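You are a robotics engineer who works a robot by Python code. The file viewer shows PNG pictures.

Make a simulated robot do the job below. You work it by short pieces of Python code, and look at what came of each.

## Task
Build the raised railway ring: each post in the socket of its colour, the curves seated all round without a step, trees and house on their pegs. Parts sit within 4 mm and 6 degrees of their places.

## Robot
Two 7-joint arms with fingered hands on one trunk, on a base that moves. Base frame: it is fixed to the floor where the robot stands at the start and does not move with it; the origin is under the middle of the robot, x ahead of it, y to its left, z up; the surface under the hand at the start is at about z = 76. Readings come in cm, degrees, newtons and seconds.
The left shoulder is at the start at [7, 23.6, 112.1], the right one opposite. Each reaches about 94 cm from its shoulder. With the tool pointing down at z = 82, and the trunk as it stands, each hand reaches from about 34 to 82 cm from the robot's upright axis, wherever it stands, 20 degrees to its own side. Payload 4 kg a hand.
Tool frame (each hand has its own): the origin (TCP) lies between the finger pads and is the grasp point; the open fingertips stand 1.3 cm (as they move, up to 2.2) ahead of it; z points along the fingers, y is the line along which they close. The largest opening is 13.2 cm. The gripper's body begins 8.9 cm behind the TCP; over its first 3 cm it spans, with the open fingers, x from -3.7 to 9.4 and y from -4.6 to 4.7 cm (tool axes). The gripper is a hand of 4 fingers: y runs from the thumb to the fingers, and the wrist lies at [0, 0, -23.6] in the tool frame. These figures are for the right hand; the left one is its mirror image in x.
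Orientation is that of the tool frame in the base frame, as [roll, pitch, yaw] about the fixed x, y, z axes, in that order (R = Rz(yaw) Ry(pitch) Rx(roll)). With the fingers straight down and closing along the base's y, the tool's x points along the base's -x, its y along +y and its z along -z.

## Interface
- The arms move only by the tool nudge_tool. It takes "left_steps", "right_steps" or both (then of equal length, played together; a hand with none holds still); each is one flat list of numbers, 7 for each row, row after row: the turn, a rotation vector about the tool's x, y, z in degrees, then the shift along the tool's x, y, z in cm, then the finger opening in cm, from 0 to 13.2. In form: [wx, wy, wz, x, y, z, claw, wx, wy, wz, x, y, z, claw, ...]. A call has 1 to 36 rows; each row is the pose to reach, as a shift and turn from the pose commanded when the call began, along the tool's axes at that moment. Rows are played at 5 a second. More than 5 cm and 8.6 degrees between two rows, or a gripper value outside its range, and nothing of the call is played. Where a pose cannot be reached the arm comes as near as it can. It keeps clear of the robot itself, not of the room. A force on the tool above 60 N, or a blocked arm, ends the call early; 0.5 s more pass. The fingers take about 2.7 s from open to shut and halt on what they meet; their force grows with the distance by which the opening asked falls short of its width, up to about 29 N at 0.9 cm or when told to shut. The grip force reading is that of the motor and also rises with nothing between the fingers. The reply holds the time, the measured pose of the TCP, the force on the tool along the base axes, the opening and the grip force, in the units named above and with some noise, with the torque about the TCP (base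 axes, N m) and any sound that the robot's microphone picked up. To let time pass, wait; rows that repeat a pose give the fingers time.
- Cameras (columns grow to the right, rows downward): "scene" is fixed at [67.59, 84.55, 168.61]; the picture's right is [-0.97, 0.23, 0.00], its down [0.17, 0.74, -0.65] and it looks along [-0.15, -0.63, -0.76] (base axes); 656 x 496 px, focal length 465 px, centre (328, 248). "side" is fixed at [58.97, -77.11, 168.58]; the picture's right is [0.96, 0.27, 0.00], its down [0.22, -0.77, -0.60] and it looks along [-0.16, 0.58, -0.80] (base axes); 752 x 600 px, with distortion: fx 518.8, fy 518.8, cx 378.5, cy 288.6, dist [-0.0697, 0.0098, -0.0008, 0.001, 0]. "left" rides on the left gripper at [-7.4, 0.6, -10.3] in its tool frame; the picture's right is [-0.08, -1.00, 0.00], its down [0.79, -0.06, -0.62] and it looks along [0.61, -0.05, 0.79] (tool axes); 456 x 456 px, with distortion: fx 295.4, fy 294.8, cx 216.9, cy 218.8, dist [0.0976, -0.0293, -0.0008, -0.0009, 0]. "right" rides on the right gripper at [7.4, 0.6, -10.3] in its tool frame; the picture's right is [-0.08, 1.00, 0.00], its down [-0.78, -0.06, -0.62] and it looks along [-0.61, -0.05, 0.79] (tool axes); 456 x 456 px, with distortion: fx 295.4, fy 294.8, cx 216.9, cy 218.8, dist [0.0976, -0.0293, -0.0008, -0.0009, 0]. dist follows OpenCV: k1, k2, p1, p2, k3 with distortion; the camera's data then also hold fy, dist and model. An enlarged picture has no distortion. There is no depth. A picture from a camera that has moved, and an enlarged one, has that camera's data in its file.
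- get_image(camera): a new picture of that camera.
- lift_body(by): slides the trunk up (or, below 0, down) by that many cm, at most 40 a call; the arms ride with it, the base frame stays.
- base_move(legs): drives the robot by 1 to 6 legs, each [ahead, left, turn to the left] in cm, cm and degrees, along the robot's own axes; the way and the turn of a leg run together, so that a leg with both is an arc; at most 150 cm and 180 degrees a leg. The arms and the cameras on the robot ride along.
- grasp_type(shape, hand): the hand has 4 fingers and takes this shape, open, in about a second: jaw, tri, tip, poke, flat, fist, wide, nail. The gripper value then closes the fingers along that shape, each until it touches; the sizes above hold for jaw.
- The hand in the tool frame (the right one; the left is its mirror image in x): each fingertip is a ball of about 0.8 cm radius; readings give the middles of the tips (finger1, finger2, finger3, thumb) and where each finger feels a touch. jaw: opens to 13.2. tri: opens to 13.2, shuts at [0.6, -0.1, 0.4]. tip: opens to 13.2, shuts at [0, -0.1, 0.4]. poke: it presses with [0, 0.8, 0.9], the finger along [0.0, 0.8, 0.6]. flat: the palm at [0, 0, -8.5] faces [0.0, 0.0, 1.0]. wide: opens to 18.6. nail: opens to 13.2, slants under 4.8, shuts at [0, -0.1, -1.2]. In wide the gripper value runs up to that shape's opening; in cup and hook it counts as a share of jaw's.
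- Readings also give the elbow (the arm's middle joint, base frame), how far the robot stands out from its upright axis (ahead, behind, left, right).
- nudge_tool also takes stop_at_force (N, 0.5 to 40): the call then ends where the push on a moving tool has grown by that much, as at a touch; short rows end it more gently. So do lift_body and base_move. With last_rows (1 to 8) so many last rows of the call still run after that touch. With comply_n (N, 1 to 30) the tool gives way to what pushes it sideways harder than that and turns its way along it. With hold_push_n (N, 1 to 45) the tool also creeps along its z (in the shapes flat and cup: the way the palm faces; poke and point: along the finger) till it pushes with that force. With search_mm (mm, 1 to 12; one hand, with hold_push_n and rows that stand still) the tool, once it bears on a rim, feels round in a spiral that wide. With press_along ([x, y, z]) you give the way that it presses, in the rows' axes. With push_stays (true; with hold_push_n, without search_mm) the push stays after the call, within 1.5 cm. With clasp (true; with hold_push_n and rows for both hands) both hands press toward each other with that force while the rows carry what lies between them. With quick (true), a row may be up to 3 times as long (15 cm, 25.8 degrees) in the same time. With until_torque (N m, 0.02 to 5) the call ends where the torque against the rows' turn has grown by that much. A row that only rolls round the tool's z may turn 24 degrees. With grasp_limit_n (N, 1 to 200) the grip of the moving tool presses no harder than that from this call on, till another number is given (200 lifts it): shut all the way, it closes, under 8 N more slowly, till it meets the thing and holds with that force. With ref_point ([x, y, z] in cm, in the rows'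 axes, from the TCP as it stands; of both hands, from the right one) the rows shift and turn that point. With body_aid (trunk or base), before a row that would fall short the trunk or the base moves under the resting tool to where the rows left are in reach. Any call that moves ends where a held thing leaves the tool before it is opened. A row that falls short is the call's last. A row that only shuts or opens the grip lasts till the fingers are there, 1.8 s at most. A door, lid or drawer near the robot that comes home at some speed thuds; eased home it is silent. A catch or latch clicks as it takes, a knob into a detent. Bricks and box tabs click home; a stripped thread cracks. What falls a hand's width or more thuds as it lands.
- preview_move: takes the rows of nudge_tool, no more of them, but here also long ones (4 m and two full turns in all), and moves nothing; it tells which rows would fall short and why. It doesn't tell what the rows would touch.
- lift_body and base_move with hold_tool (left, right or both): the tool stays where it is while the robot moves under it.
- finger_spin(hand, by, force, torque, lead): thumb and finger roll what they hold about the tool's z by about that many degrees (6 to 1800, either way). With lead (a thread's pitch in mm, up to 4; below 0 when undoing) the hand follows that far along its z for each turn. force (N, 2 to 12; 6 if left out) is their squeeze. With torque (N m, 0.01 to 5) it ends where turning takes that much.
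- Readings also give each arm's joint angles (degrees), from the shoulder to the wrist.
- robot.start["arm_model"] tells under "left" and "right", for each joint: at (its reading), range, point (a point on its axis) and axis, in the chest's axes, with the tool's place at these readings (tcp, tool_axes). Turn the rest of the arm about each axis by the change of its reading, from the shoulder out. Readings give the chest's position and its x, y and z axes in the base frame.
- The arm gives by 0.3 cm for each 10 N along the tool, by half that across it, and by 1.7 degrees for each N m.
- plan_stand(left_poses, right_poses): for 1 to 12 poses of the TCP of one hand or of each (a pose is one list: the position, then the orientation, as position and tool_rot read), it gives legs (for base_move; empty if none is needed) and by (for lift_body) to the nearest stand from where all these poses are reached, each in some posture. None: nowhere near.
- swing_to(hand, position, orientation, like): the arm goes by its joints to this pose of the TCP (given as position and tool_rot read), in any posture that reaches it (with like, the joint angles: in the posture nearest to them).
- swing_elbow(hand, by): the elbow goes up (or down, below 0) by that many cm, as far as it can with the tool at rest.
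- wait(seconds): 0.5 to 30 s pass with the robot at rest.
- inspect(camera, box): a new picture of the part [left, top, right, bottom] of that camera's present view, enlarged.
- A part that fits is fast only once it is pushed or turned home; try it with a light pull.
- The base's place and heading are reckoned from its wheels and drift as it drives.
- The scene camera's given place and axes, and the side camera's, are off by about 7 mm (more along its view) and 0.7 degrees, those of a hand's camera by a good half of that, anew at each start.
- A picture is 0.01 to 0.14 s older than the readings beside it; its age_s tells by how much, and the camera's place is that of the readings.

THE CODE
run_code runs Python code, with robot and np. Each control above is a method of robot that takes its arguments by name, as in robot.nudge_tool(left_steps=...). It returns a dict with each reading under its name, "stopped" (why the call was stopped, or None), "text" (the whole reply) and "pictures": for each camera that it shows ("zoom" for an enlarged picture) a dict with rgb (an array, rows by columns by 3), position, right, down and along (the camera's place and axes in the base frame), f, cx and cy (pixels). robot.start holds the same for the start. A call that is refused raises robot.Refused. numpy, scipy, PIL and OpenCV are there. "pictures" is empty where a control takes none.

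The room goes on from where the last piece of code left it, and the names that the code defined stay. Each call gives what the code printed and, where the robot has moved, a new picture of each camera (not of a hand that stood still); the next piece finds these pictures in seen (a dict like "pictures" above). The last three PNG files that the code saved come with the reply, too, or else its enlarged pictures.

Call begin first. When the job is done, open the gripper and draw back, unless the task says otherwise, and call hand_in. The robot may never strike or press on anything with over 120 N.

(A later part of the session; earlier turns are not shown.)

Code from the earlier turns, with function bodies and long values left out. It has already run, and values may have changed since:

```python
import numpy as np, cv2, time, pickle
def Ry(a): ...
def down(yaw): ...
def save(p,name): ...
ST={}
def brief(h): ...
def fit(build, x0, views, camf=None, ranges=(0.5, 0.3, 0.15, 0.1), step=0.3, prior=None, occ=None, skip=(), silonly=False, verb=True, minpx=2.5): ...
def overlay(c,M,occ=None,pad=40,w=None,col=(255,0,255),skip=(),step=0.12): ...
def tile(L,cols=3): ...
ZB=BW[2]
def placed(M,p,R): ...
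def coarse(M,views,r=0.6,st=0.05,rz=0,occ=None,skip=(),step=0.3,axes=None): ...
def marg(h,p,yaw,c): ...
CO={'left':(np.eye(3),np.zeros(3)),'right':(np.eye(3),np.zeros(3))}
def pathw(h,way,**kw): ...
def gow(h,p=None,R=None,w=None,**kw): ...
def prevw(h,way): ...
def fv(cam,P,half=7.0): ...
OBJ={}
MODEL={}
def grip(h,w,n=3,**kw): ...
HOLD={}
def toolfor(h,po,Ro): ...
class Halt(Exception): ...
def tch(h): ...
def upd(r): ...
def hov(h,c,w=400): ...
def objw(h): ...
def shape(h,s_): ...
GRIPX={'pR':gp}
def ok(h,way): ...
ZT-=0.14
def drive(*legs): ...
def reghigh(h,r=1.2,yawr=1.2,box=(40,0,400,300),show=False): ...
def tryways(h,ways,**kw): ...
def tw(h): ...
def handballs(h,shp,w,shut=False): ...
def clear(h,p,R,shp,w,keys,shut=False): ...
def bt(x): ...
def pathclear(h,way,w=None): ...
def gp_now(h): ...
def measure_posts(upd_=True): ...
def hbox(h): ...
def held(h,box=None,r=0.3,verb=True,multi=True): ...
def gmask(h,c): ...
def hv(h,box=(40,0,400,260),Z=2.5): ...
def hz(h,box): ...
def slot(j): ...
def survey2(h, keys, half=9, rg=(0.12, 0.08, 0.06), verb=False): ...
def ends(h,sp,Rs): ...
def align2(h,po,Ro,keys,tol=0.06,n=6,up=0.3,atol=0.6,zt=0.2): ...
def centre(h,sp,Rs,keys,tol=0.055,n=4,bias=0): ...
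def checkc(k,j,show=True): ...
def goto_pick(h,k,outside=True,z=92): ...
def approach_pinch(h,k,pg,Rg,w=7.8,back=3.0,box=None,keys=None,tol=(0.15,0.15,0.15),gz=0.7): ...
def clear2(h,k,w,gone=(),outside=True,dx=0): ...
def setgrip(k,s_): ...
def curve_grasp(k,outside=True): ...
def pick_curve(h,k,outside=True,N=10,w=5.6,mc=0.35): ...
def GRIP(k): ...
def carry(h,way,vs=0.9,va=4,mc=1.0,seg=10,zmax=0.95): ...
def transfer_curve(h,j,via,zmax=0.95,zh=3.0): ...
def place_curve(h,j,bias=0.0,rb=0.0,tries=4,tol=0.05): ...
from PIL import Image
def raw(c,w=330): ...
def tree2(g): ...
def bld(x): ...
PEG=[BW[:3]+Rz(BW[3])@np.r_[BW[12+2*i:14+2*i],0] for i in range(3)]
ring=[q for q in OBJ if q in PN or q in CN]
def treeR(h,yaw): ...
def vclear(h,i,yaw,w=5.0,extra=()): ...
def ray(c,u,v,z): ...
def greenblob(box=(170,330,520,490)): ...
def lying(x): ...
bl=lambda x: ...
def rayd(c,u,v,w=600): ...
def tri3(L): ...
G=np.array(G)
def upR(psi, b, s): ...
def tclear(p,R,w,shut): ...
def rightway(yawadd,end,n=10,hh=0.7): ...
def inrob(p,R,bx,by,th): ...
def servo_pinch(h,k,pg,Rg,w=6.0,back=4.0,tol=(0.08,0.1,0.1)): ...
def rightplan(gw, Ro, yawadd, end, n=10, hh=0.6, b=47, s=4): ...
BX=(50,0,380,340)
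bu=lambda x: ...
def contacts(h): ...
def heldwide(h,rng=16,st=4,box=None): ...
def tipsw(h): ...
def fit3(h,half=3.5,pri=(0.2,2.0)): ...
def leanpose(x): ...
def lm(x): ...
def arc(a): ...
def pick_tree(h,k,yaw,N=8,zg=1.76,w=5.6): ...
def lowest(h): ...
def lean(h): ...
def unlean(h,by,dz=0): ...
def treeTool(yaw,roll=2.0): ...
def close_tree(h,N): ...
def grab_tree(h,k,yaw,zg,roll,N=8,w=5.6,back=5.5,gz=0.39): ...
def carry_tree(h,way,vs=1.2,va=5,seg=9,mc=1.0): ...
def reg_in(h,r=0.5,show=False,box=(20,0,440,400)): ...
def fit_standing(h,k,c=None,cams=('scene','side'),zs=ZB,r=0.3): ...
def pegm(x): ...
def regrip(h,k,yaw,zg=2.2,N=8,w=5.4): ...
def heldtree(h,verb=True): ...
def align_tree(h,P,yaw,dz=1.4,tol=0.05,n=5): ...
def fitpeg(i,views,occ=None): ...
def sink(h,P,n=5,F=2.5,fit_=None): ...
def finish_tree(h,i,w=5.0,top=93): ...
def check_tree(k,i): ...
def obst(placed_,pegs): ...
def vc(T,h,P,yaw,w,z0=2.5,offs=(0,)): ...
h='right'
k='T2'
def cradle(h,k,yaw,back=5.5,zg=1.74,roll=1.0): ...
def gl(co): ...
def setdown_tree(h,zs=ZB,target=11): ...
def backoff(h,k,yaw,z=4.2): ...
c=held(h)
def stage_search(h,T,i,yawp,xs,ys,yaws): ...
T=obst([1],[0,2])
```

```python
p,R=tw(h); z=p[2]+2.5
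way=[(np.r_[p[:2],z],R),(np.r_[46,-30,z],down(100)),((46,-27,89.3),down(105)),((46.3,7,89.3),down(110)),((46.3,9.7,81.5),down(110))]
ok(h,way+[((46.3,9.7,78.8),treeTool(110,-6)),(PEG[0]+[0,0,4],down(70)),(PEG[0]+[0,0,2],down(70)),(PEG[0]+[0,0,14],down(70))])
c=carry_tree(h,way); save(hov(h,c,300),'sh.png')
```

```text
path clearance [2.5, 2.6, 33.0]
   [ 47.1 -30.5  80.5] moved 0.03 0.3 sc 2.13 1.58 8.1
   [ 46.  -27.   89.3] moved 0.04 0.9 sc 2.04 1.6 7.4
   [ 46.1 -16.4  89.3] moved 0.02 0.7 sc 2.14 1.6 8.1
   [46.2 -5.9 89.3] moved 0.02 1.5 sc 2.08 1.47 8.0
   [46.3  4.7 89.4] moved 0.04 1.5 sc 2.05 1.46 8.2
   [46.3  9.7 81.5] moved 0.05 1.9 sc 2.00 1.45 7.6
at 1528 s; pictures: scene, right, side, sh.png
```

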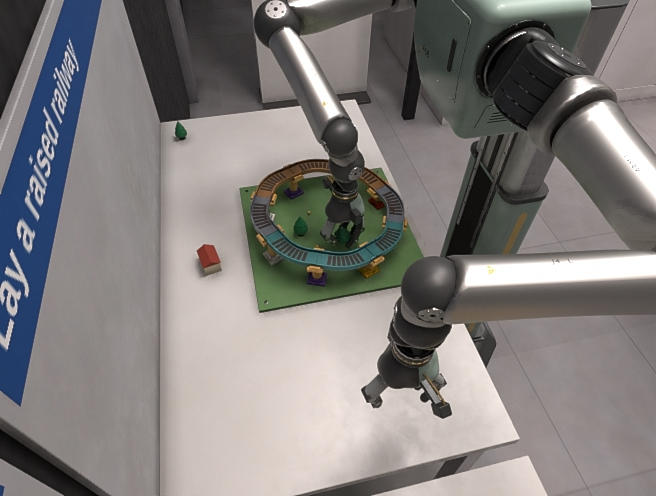

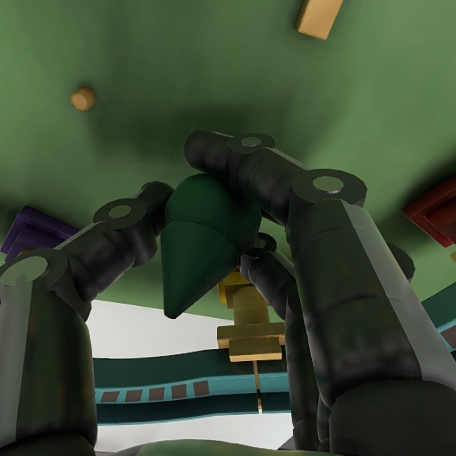

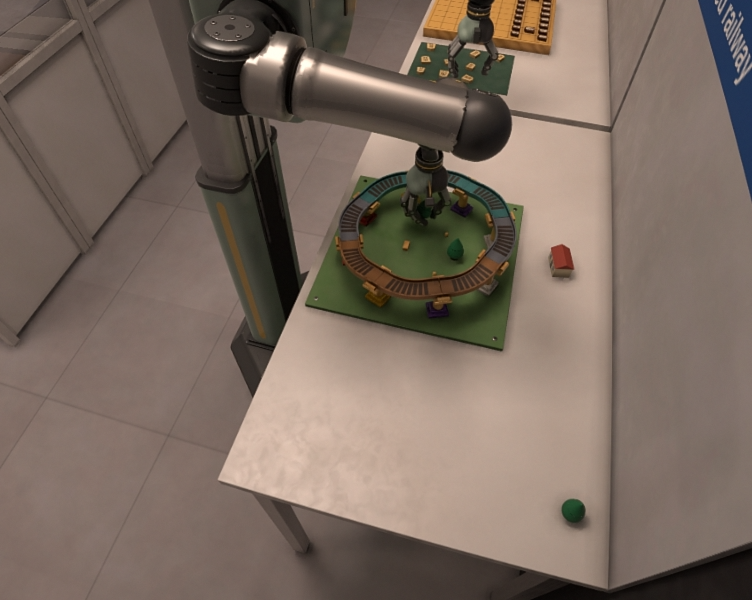

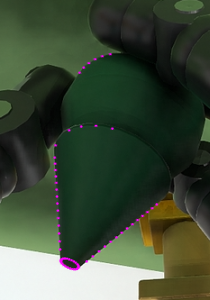

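```python
def setdown_tree(h,zs=ZB,target=11.5):
    k=HOLD[h][0]; held(h,r=0.15); print('  ',contacts(h),lean(h))
    if lean(h)[0]>target+1.0: unlean(h,lean(h)[0]-target); held(h,r=0.15,multi=False)
    print('  ',lean(h),lowest(h)-zs,tipsw(h)[:,2]-zs)
    gap=(tipsw(h)[:,2].min()-0.9)-lowest(h); print('   tips above rim by %.2f'%gap)
    if gap<-0.3: raise Halt('trunk too high in the hand')
    gow(h,tw(h)[0]-[0,0,lowest(h)-zs-0.7],None,vs=0.4,stop_at_force=3,quiet=True)
    gow(h,tw(h)[0]-[0,0,lowest(h)-zs+0.3],None,vs=0.12,stop_at_force=1.5,soft=True,quiet=True); held(h,r=0.15,multi=False); print('  ',lean(h),lowest(h)-zs,tipsw(h)[:,2]-zs)
    po,Ro=objw(h); dz=max(0,-tw(h)[1][2,1])*0.3+0.02
    for w_ in(2.4,3.0,3.6,4.2,4.8,5.4,6.0):
        grip(h,w_,n=3)
        if w_>2.9: gow(h,tw(h)[0]+[0,0,dz],None,quiet=True)
    print('  ',ST[h+'_force'],tch(h))
    p,R=tw(h); po=np.r_[po[:2],zs]; HOLD[h]=(k,R.T@(po-p),R.T); c=held(h,r=0.6); po,Ro=objw(h); print('  stands',po-[0,0,zs],lean(h),HOLD[h][1])
    if held.sc<1.6 or lean(h)[0]>3: save(hov(h,c,400),'sh.png'); raise Halt('not standing as expected')
    OBJ[k]=(np.r_[po[:2],zs],np.eye(3)); return c
reg_in(h); c=setdown_tree(h); save(hov(h,c,400),'sh.png'); HOLD.pop(h)
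```

```text
register right d= [-0.2  -0.01 -0.17  0.13] ztot -0.07 score 2.06 [(470, 477, 0.17)]
  held T2 grip [-0.    0.39 -0.35] tilt [ -3.92 -15.57] turn 1.85 sc 2.01 [(65, 65, 0.03)]
   [[1.91, 1.69], [1.16, 0.2], [1.86, 1.77], [1.82, 1.7]] (15.9, 35)
  held T2 grip [ 0.    0.37 -0.35] tilt [ -4.05 -15.51] turn 1.61 sc 2.01 [(64, 64, 0.03)]
   (12.0, 35) 2.721586568177287 [3.7  3.58 3.77 4.01]
   tips above rim by -0.04
  ! ['stopped in row 8 (right hand): touch']
  held T2 grip [ 0.22  0.5  -0.41] tilt [ -4.92 -16.2 ] turn 1.93 sc 0.45 [(23, 54, 0.09)]
   (13.0, 38) 0.09681654194932321 [1.12 0.94 1.12 1.46]
   [0.4, -0.7, 0.5] []
  held T2 grip [0.83 0.43 0.16] tilt [-0.92 -4.02] turn 21.00 sc 2.24 [(106, 106, 0.03)]
  stands [45.88  8.69 -0.05] (0.1, -15) [0.85 0.55 1.78]
at 1547 s; pictures: scene, right, side, sh.png
```

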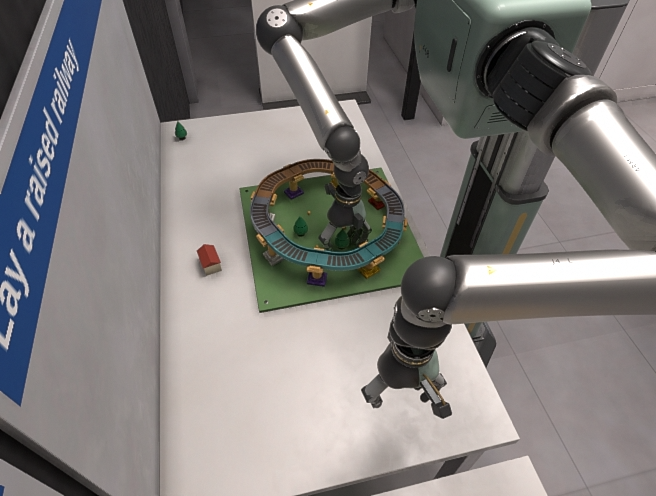

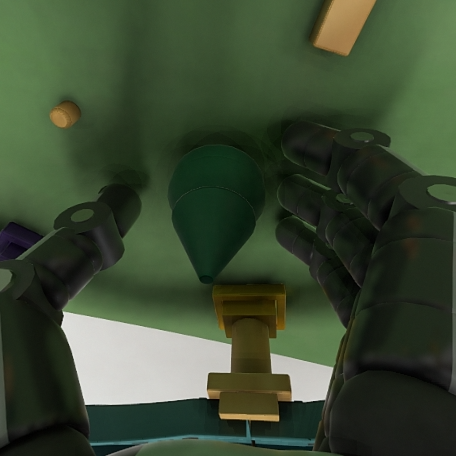

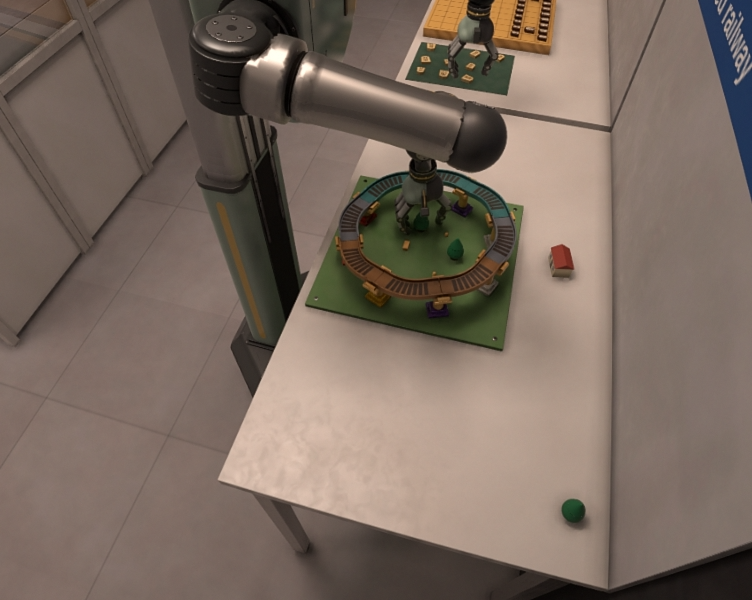

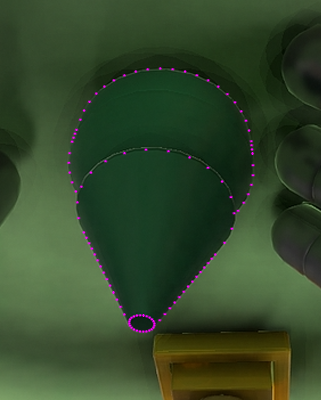

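```python
backoff(h,k,108); reg_in(h); fit_standing(h,k)
cz=hz(h,(25,70,105,150)) 
c=regrip(h,k,108,zg=2.12)
if lean(h)[0]>3 or ST[h+'_width']<2.1: save(hov(h,c,400),'sh.png'); raise Halt('grip')
p,R=tw(h); gow(h,p+[0,0,1.45],None,vs=0.3,quiet=True); heldtree(h)
Ro=treeR(h,71); way=[toolfor(h,PEG[0]+[0,0,1.45],Ro)]; cl=pathclear(h,way); print(cl); ok(h,way)
if cl[0]<1.0: raise Halt('tight')
pathw(h,[(a,b_,None) for a,b_ in way],vs=0.7,va=4,quiet=True,stop_at_force=4)
align_tree(h,PEG[0],71); c=reg_in(h,r=0.2,show=True)
```

```text
register right d= [ 0.06  0.04 -0.   -0.02] ztot -0.07 score 2.08 [(628, 638, 0.19)]
  standing [45.92  8.69] [ 0.04 -0.  ] [(195, 195, 0.03)]
  clearance (2.93, 2.32, 39.0)
  register right d= [ 0.16 -0.15  0.01 -0.07] ztot -0.07 score 1.91 [(436, 459, 0.2)]
  standing [46.01  8.58] [ 0.09 -0.11] [(193, 193, 0.12)]
   off [-0.06  0.05  0.01]
  held T2 grip [-0.04 -0.06  0.31] tilt [-0.31  1.73] turn 18.22 sc 1.94 [(74, 74, 0.03)]
   [[1.79, 1.94], [1.84, 2.0], [1.92, 1.95], [1.83, 2.04]] (0.7, 179) 2.53 8.0 [[2.29, 0.71, 0.5], [0.01, 2.48, 0.45], [-2.36, 1.21, 0.57], [0.02, -2.75, 0.27]] [-0.5, -0.6, 0.0]
  held [-0.05 -0.06  0.33] [0.73 1.97] sc 2.04 [(75, 75, 0.06)]
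(np.float64(2.3), np.float64(3.0), np.float64(33.4))
  register right d= [-0.12  0.15 -0.02  0.14] ztot -0.09 score 2.07 [(502, 505, 0.16)]
   align [-0.12  0.14 -0.03] (0.5, 37) [-0.06 -0.08  0.34]
  register right d= [0.03 0.02 0.03 0.  ] ztot -0.06 score 2.10 [(505, 507, 0.18)]
   align [0.01 0.05 0.02] (0.1, 142) [-0.06 -0.08  0.34]
  register right d= [ 0. -0.  0.  0.] ztot -0.06 score 2.09 [(506, 507, 0.18)]
at 1569 s; pictures: scene, right, side, sh.png
```

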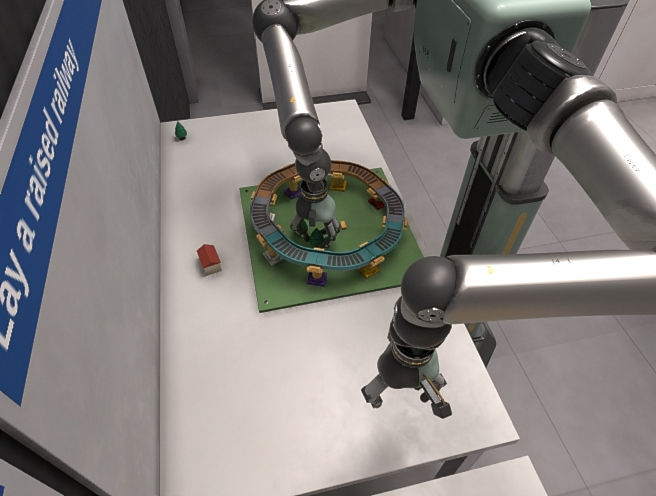

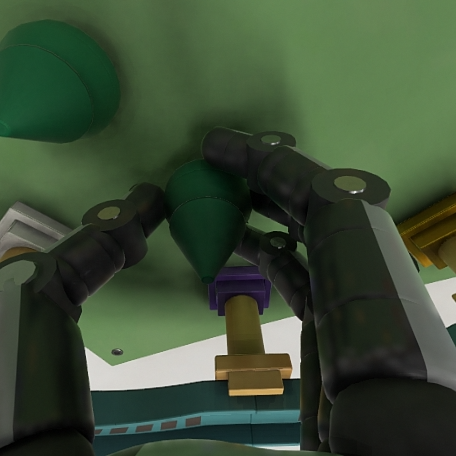

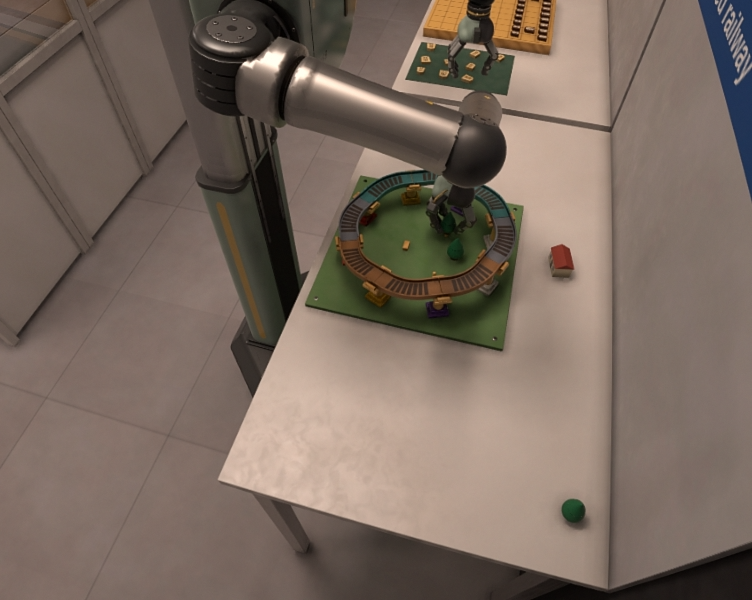

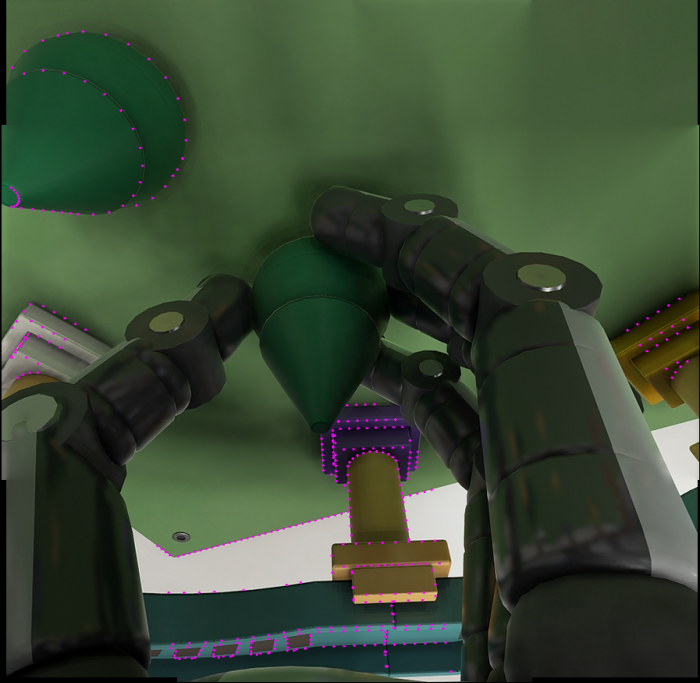

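```python
def sink(h,P,n=4,F=2.5,fit_=None,zok=0.15):
    for i in range(n):
        upd(robot.wait(seconds=0.5)); f=np.array(ST[h+'_mean force']); z=objw(h)[0][2]-P[2]; print('   z %.2f'%z,'F',f)
        if z<zok: return True
        if i>0 and z>0.9 and z<1.25: return False
        d=np.clip(f[:2]*0.04,-0.08,0.08)*(np.abs(f[:2])>0.7); p,R=tw(h)
        if np.abs(d).max()>0: gow(h,p+np.r_[d,-0.08],None,vs=0.1,quiet=True,soft=True,stop_at_force=F)
        p,R=tw(h); z=objw(h)[0][2]-P[2]; gow(h,p-[0,0,z+0.2],None,vs=0.11,stop_at_force=F,soft=True,quiet=True); (fit_ or heldtree)(h)
    return False
r_=sink(h,PEG[0]); reg_in(h,r=0.25); print(r_,objw(h)[0]-PEG[0],lean(h),contacts(h)); Image.new('RGB',(8,8)).save('z.png')
```

```text
z 1.42 F [-0.35  0.12 -0.85]
  ! ['stopped in row 15 (right hand): touch']
  held [-0.05 -0.06  0.33] [-0.51  2.14] sc 2.11 [(75, 75, 0.04)]
   z -0.10 F [ 0.15 -1.11  0.34]
  register right d= [-0.01 -0.02  0.08  0.09] ztot 0.02 score 2.13 [(320, 322, 0.2)]
True [-0.01 -0.   -0.02] (0.9, 117) [[1.82, 1.89], [1.86, 1.95], [1.98, 2.03], [1.8, 2.0]]
at 1574 s; pictures: scene, right, side, z.png
```

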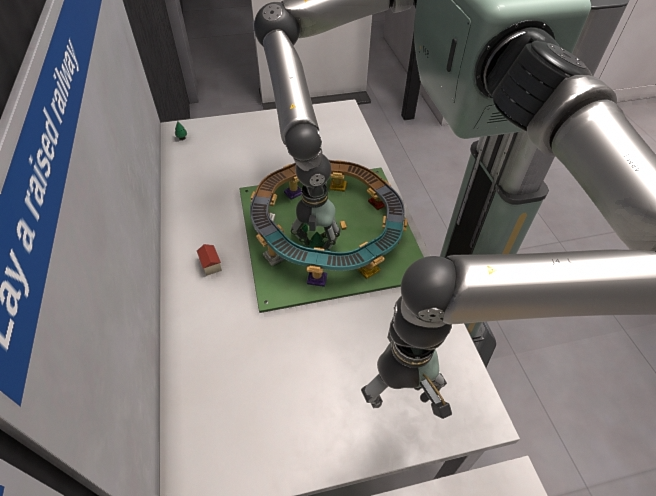

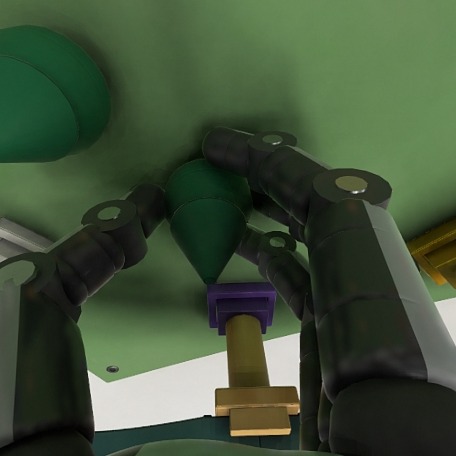

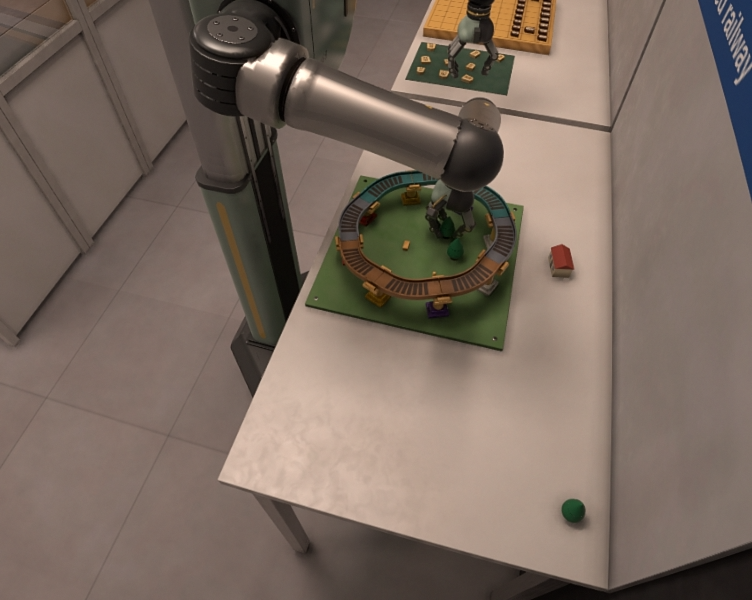

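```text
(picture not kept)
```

```python
ok(h,[(np.r_[tw(h)[0][:2],91],tw(h)[1])]); finish_tree(h,0,w=4.8,top=91)
tryways(h,[[((52,-12,91),down(80)),((52,-34,92),down(90))],[((56,-12,91),down(80)),((56,-34,91),down(90))]],quiet=True); grip(h,6.2)
save(tile(check_tree('T2',0)+check_tree('T3',1),4),'sh.png')
ch=np.array(ST['chest position'])
for bx,by,z in((17,-10,126),(17,-8,126),(17,-10,130),(18,-9,124),(14.4,-10,122)):
    c_=np.array([bx,by,z]); print(bx,by,z,[[marg(h,np.r_[OBJ['T1'][0][:2],78.2],yw,c_) for yw in(-20,0,20,45,90,160,180)],[marg(h,np.r_[P[:2],zz],110,c_) for P in(PEG[2],[45.5,-3]) for zz in(79,90)]])
print([(yw,clear(h,OBJ['T1'][0]+[0,0,2],down(yw),'jaw',5.6,ring)) for yw in(-20,0,20,45,70,90,160,180)])
```

```text
! ['stopped in row 2 (right hand): touch']
   press -0.03 [-0.09, -0.77, -0.54] [[1.79, 1.93], [1.85, 2.11], [1.99, 2.02], [1.87, 2.09]]
   way out (np.float64(0.7), 99, np.float64(32.8))
  tree T2 off [ 0.01  0.02 -0.03] lean 0.4 [(100, 100, 0.09), (70, 121, 0.14)]
  tree T3 off [-0.    0.03 -0.03] lean 0.1 [(121, 121, 0.11), (122, 122, 0.14)]
17 -10 126 [[28, 29, 26, 27, 28, 29, 27], [18, 16, 13, 13]]
17 -8 126 [[28, 25, 27, 28, 29, 29, 30], [21, 14, 17, 12]]
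17 -10 130 [[21, 22, 29, 25, 24, 30, 30], [18, 18, 15, 15]]
18 -9 124 [[26, 27, 27, 21, 27, 26, 28], [20, 14, 15, 11]]
14.4 -10 122 [[26, 21, 25, 26, 25, 27, 27], [20, 16, 16, 14]]
[(-20, (34.21, 0.65, -1.7)), (0, (35.65, 0.65, -2.0)), (20, (35.2, 0.65, -1.7)), (45, (35.53, 0.65, -0.3)), (70, (35.28, 0.65, -0.6)), (90, (36.03, 0.65, -1.0)), (160, (35.71, 0.65, -2.2)), (180, (36.67, 0.65, -2.8))]
at 1587 s; pictures: scene, right, side, sh.png
```

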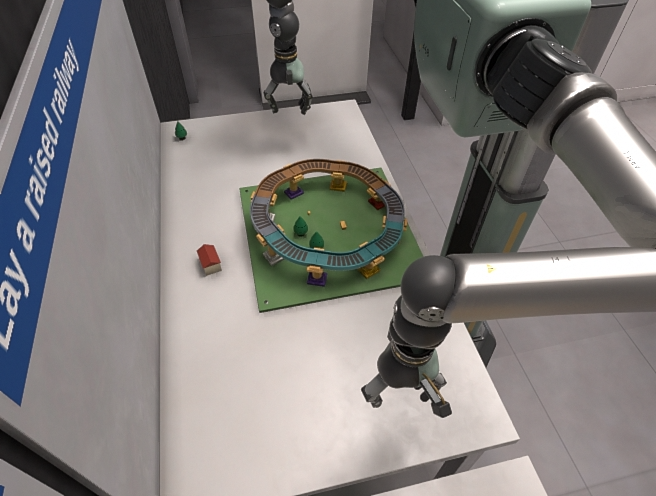

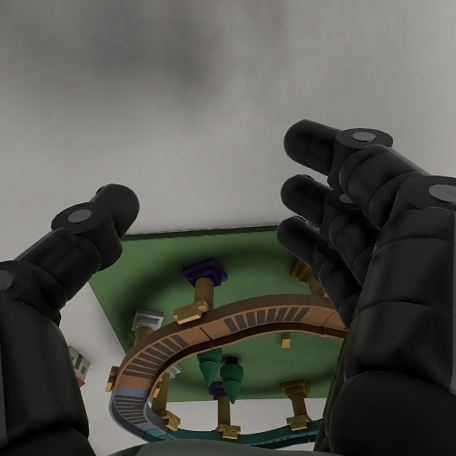

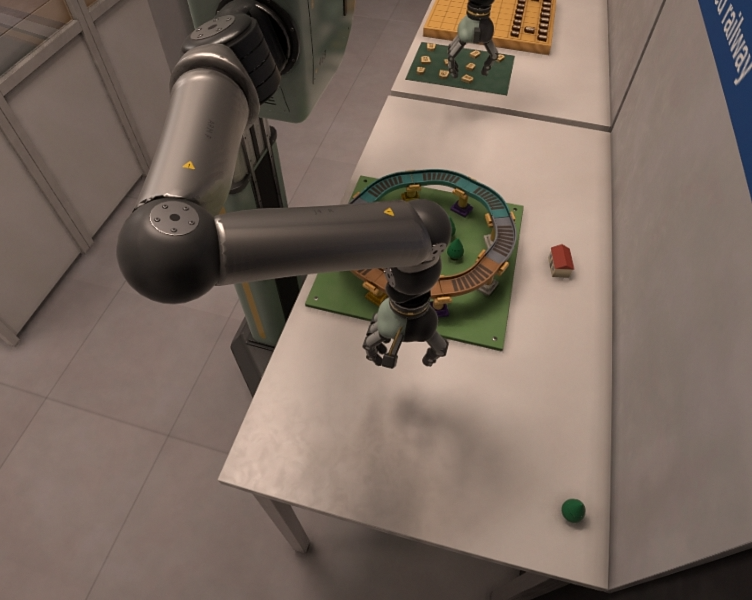

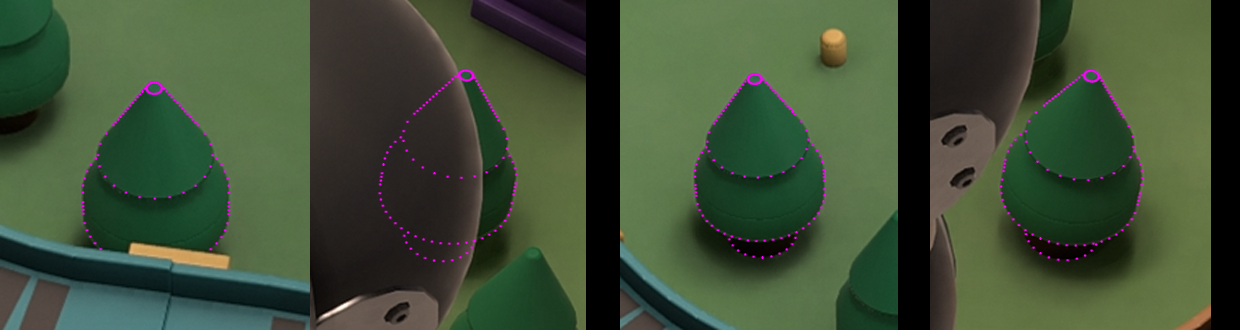

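```python
way=[((48,-40,93),down(60))]; ok(h,way); pathw(h,[(a,b_,6.2) for a,b_ in way],quiet=True)
drive([0.3,-12,0]); print(ST['chest position'],brief('left'))
way=[((55,-36,92),down(80))]; ok(h,way); pathw(h,[(a,b_,6.2) for a,b_ in way],quiet=True); reghigh(h); CO['left']=CO['right']
k='T1'; GRIPX[k]=np.array([0,0,2.1])
F=[fv(n,OBJ[k][0]+[0,0,3],3) for n in('scene','side')]; bu=lambda x:placed(MODEL[k],np.r_[x,ZT],np.eye(3))
x0=OBJ[k][0][:2]+coarse(bu(OBJ[k][0][:2]),F,r=0.4)[0][:2]
x=fit(bu,x0,F,ranges=(0.2,0.12,0.08,0.05),step=0.12,verb=False); print(x,fit.info); OBJ[k]=(np.r_[x,ZT],np.eye(3))
save(tile([overlay(v,bu(x),w=300,pad=40,step=0.15) for v in F]),'sh.png')
RL=Ry(-24)@down(0); print(RL[:,2]); PL_=OBJ[k][0]+GRIP(k)-RL@G; print(PL_,clear(h,PL_,RL,'tip',6.0,ring),clear(h,PL_,RL,'tip',3.6,ring,True))
E1=np.r_[62,-38,PL_[2]+0.6]
print(prevw(h,[(PL_-RL[:,2]*10+[-6,0,0],RL),(PL_-RL[:,2]*5.5,RL),(PL_,RL),(E1,RL),(E1-RL[:,2]*8,RL)]))
```

```text
base [14.93, -6.53, -0.1] []
[14.98, -6.79, 130.9] left p=[48.3  43.16 92.88] rot=[-179.6   -0.1  -80.2] F=[-0.6  0.2 -0.1] M=[ 0.   -0.03 -0.01] w=6.08 g=0.0 q=[ 112   96 -122  117  -81   -7  -60]
  register right d= [-0.01 -0.24 -0.01 -0.18] ztot 0.01 score 2.06 [(579, 585, 0.41)]
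[ 85.5  -47.91] [(232, 233, 0.26), (184, 184, 0.31)]
[ 0.41  0.   -0.91]
[ 85.33 -47.79  78.44] (32.86, 1.18, 4.5) (33.63, 0.89, 4.1)
every row is in reach
at 1593 s; pictures: scene, right, left, side, sh.png
```

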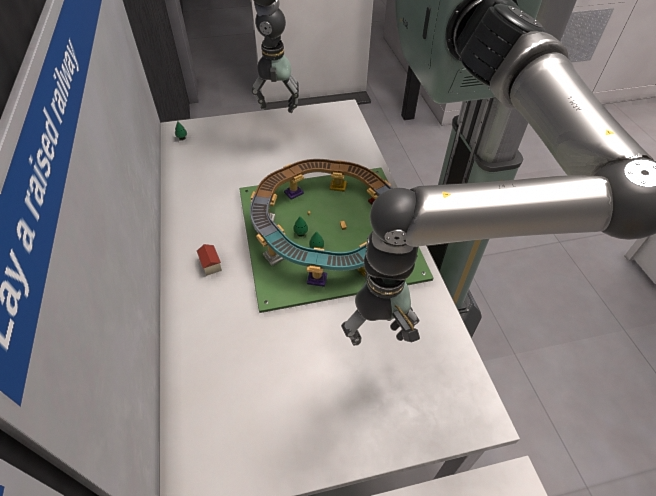

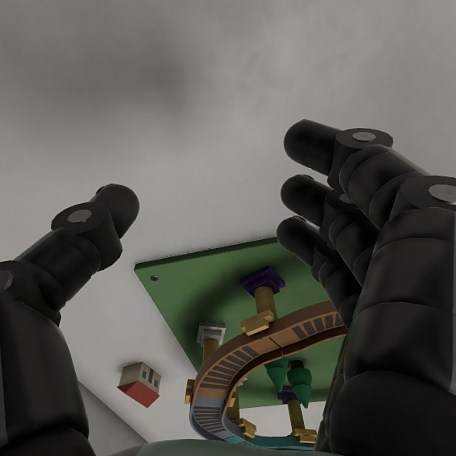

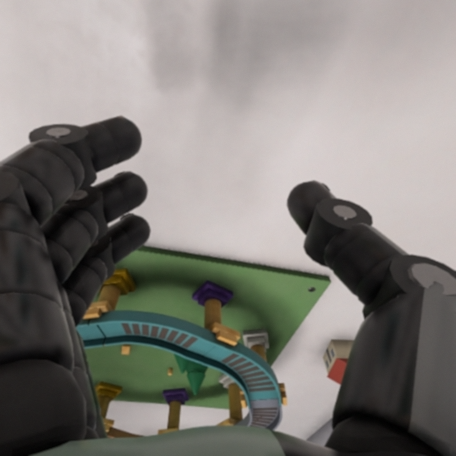

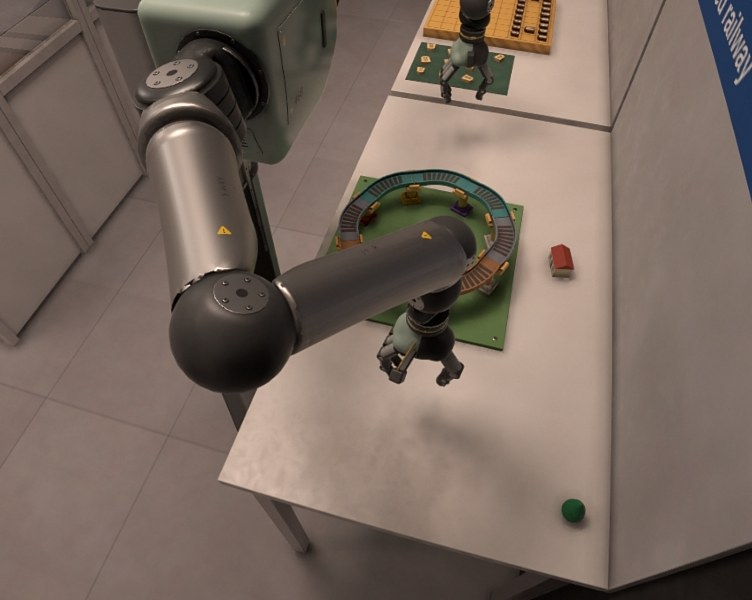

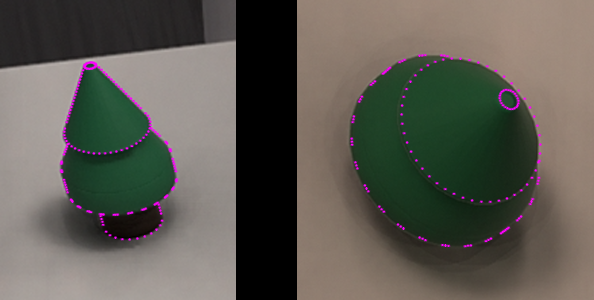

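```python
way=[((62,-44,92),down(10))]; ok(h,way); pathw(h,[(a,b_,6.0) for a,b_ in way],quiet=True); shape(h,'tip'); grip(h,6.0,n=6)
way=[(PL_-RL[:,2]*10+[-6,0,0],RL),(PL_-RL[:,2]*8,RL)]; print(pathclear(h,way,6.0)); ok(h,way+[(PL_,RL)]); pathw(h,[(a,b_,6.0) for a,b_ in way],quiet=True,vs=2)
c=servo_pinch(h,k,PL_,RL,w=5.8,back=6.0,tol=(0.08,0.1,0.1)); save(hov(h,c,400),'sh.png'); print(brief(h),CO[h][1])
```

```text
(np.float64(4.8), 99, np.float64(7.8))
  held T1 grip [-0.09 -0.24  6.4 ] tilt [-23.95   0.14] turn -0.19 sc 2.03 [(119, 120, 0.07)]
  held T1 grip [-0.02 -0.16  1.39] tilt [-24.31   0.02] turn 0.12 sc 2.16 [(123, 123, 0.08)]
  held T1 grip [ 0.08 -0.08  0.48] tilt [-24.19  -0.  ] turn -0.26 sc 2.21 [(124, 124, 0.07)]
  held T1 grip [-0.1  -0.14  0.43] tilt [-24.17  -0.02] turn -0.08 sc 2.21 [(124, 124, 0.08)]
  held T1 grip [ 0.08 -0.1   0.48] tilt [-24.19   0.01] turn -0.22 sc 2.22 [(124, 124, 0.07)]
right p=[ 84.94 -48.05  78.49] rot=[-179.9   24.2  179.8] F=[ 0.4  0.5 -0.5] M=[-0.01  0.01 -0.02] w=5.77 g=0.1 q=[  76   41 -115   56  -32    0   23] [0.21 0.13 0.05]
at 1613 s; pictures: scene, right, side, sh.png
```

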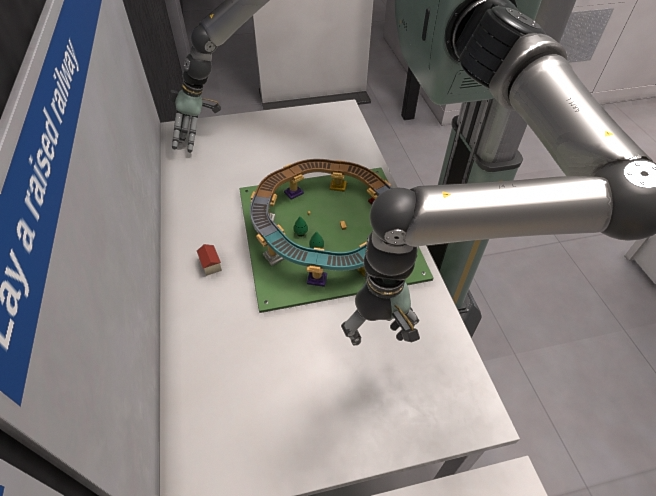

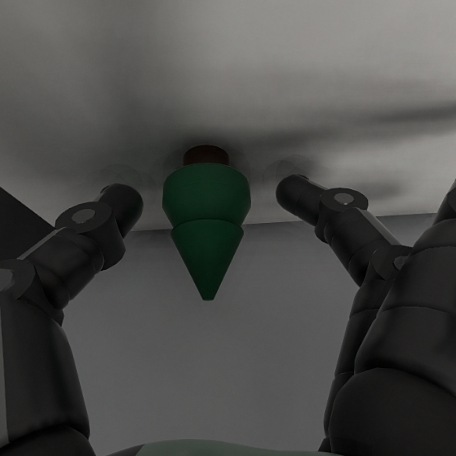

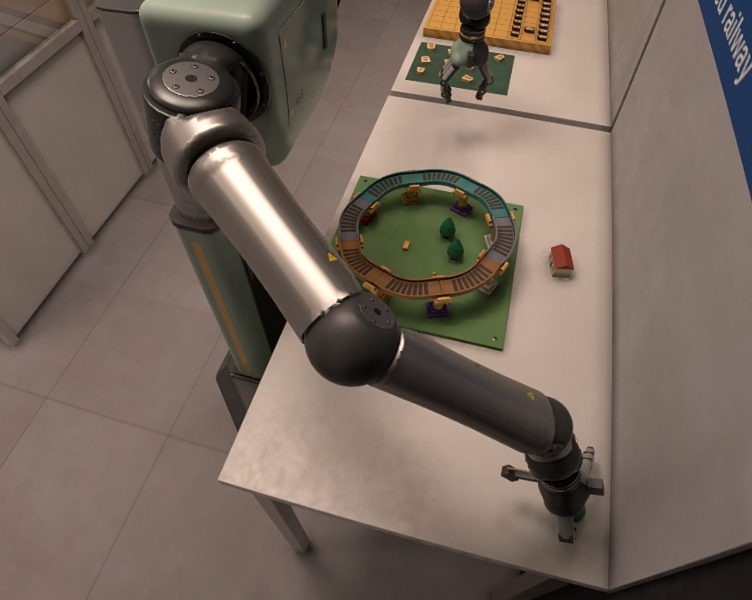

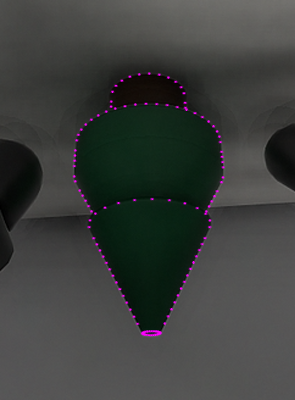

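```python
grip(h,4.6); grip(h,0,grasp_limit_n=9)
if ST[h+'_grip_force']<6: grip(h,0)
held(h,BX,multi=False); print(contacts(h),ST[h+'_width'],ST[h+'_grip_force'])
if abs(ST[h+'_width']-3.4)>0.3: raise Halt('grip')
p,R=tw(h); gow(h,p+[0,0,0.5],None,vs=0.25,quiet=True); held(h,BX,multi=False)
p,R=tw(h); c=carry_tree(h,[(np.r_[78,-43,p[2]],R),(np.r_[60,-37,p[2]],R)],vs=0.9,seg=7)
print(lean(h),lowest(h)-ZT,contacts(h))
gow(h,tw(h)[0]-[0,0,lowest(h)-ZT+0.35],None,vs=0.12,stop_at_force=1.5,soft=True,quiet=True); print(lowest(h)-ZT,tch(h))
grip(h,4.4,n=4); grip(h,6.2,n=3); c=held(h,BX,multi=False); po,Ro=objw(h); print(po,lean(h)); OBJ[k]=(np.r_[po[:2],ZT],np.eye(3)); HOLD.pop(h)
p,R=tw(h); pathw(h,[(p-R[:,2]*1.5,None,None)],vs=0.5,quiet=True,stop_at_force=5); pathw(h,[(p-R[:,2]*8+[0,0,1],None,None)],vs=1.5,quiet=True)
way=[((57,-39,92),down(45))]; print(pathclear(h,way,6.2)); ok(h,way); pathw(h,[(a,b_,6.2) for a,b_ in way],quiet=True)
shape(h,'jaw'); grip(h,6.2,n=6); way=[((59,-39,90),down(90))]; ok(h,way); pathw(h,[(a,b_,6.2) for a,b_ in way],quiet=True); reghigh(h,show=True)
```

```text
held T1 grip [ 0.08 -0.08  0.43] tilt [-24.16   0.17] turn -0.22 sc 2.18 [(110, 110, 0.09)]
[[nan, nan], [1.86, 2.08], [nan, nan], [1.77, 2.19]] 3.29 8.9
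  held T1 grip [ 0.08 -0.07  0.43] tilt [-24.25   0.18] turn -0.20 sc 2.15 [(110, 110, 0.09)]
  path clearance [11.9, 19.6, 5.3]
   [ 80.2 -44.4  79. ] moved 0.00 0.1 sc 2.18 3.29 8.8
   [ 74.7 -41.9  79. ] moved 0.00 0.1 sc 2.18 3.29 8.7
   [ 69. -40.  79.] moved 0.00 0.1 sc 2.20 3.29 8.7
   [ 63.3 -38.1  79. ] moved 0.00 0.1 sc 2.22 3.29 9.0
   [ 60. -37.  79.] moved 0.00 0.1 sc 2.22 3.29 8.7
(0.3, 99) 0.5423897172181853 [[nan, nan], [1.89, 2.08], [nan, nan], [1.78, 2.26]]
  ! ['stopped in row 7 (right hand): touch']
0.09619485860896759 [[nan, nan, nan], [0.0, 1.88, 0.52], [nan, nan, nan], [0.05, -1.87, 0.22]]
  held T1 grip [ 0.07 -0.04  0.39] tilt [-24.19   0.01] turn 0.84 sc 2.27 [(124, 124, 0.08)]
[ 60.1  -37.06  76.09] (0.1, 95)
(np.float64(6.0), 99, np.float64(28.3))
  register right d= [-0.1  -0.   -0.03 -0.03] ztot 0.02 score 2.17 [(410, 421, 0.31)]
at 1647 s; pictures: scene, right, side, sh.png
```

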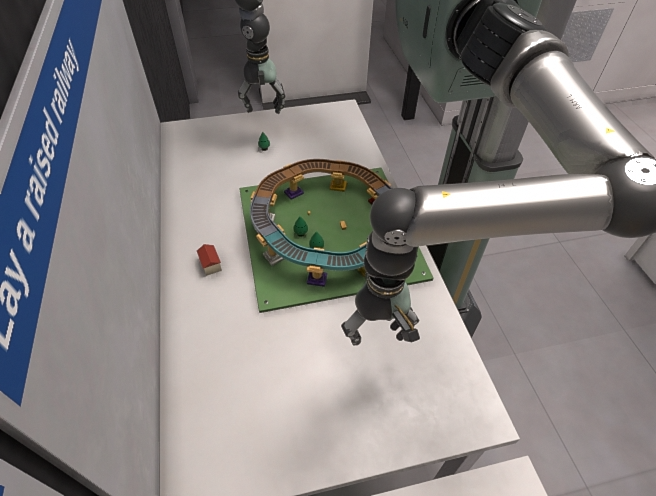

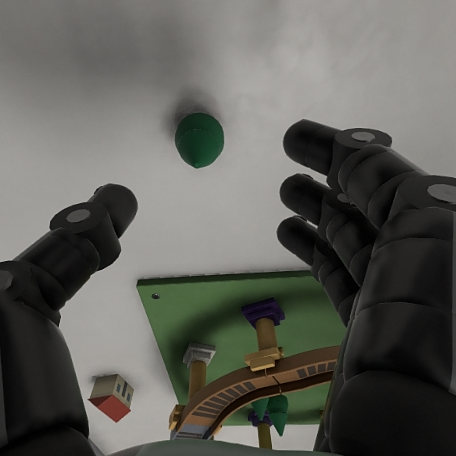

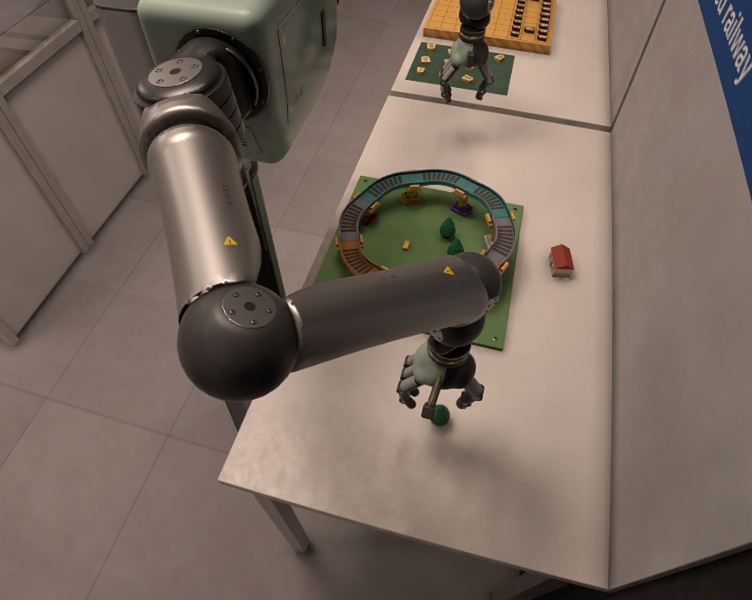

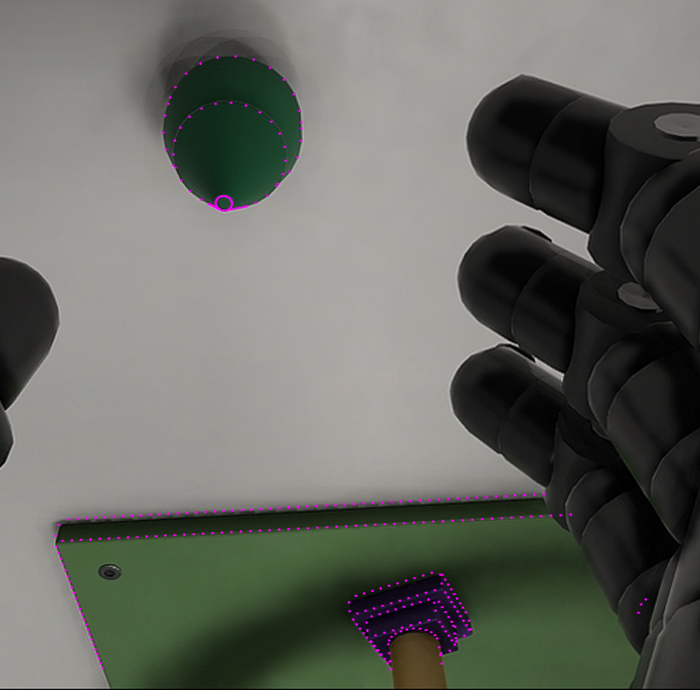

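```python
T=obst([0,1],[2]); print(stage_search(h,T,2,111,np.arange(44,51,.5),np.arange(-7,2,.5),range(60,170,10)))
fit_standing(h,k,c=hz(h,(155,95,245,185)),zs=ZT)
way=[(OBJ[k][0]+[0,0,11],down(90))]; pathw(h,[(a,b_,5.6) for a,b_ in way],quiet=True)
c=cradle(h,k,90,zg=1.63,roll=0.5); upd(robot.wait(seconds=1.5)); c=held(h); print(contacts(h),lean(h),ST[h+'_width']); save(hov(h,c,400),'sh.png')
```

```text
[(1.92, 1.9, 2.0, 1.5, 46.5, -1.0, 150.0), (1.91, 2.6, 1.9, 1.5, 47.0, -1.5, 160.0), (1.9, 2.1, 2.2, 1.4, 46.5, -1.0, 160.0), (1.89, 1.9, 2.2, 1.4, 47.0, -1.0, 150.0), (1.88, 2.3, 1.9, 1.4, 47.5, -1.5, 150.0), (1.87, 2.3, 2.3, 1.4, 47.0, -1.0, 160.0)]
  standing [ 60.09 -37.06] [-0.01  0.  ] [(217, 217, 0.1)]
  clearance (14.17, 0.6, 24.5)
  held T1 grip [ 0.04 -0.1   5.81] tilt [0.38 0.41] turn 0.54 sc 2.17 [(112, 112, 0.03)]
  held T1 grip [-0.03 -0.17  1.39] tilt [0.51 0.9 ] turn 0.69 sc 2.22 [(106, 106, 0.07)]
  held T1 grip [ 0.04 -0.1   0.33] tilt [0.44 0.46] turn 1.06 sc 2.26 [(106, 106, 0.08)]
  held T1 grip [ 0.07  0.39 -0.18] tilt [-13.15 -10.57] turn 0.56 sc 1.89 [(64, 71, 0.07)]
   [[1.73, 1.19], [1.38, 0.92], [nan, nan], [1.83, 1.64]] (17.5, 50) rim 0.28 tips [1.62 1.51 1.49 1.62] 1.58 6.6
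  held T1 grip [ 0.25  0.41 -0.25] tilt [-15.89 -10.97] turn 1.05 sc 2.14 [(65, 66, 0.04)]
[[1.61, 1.33], [1.27, 0.84], [1.92, 2.23], [1.89, 1.71]] (19.9, 54) 1.59
at 1664 s; pictures: scene, right, side, sh.png
```

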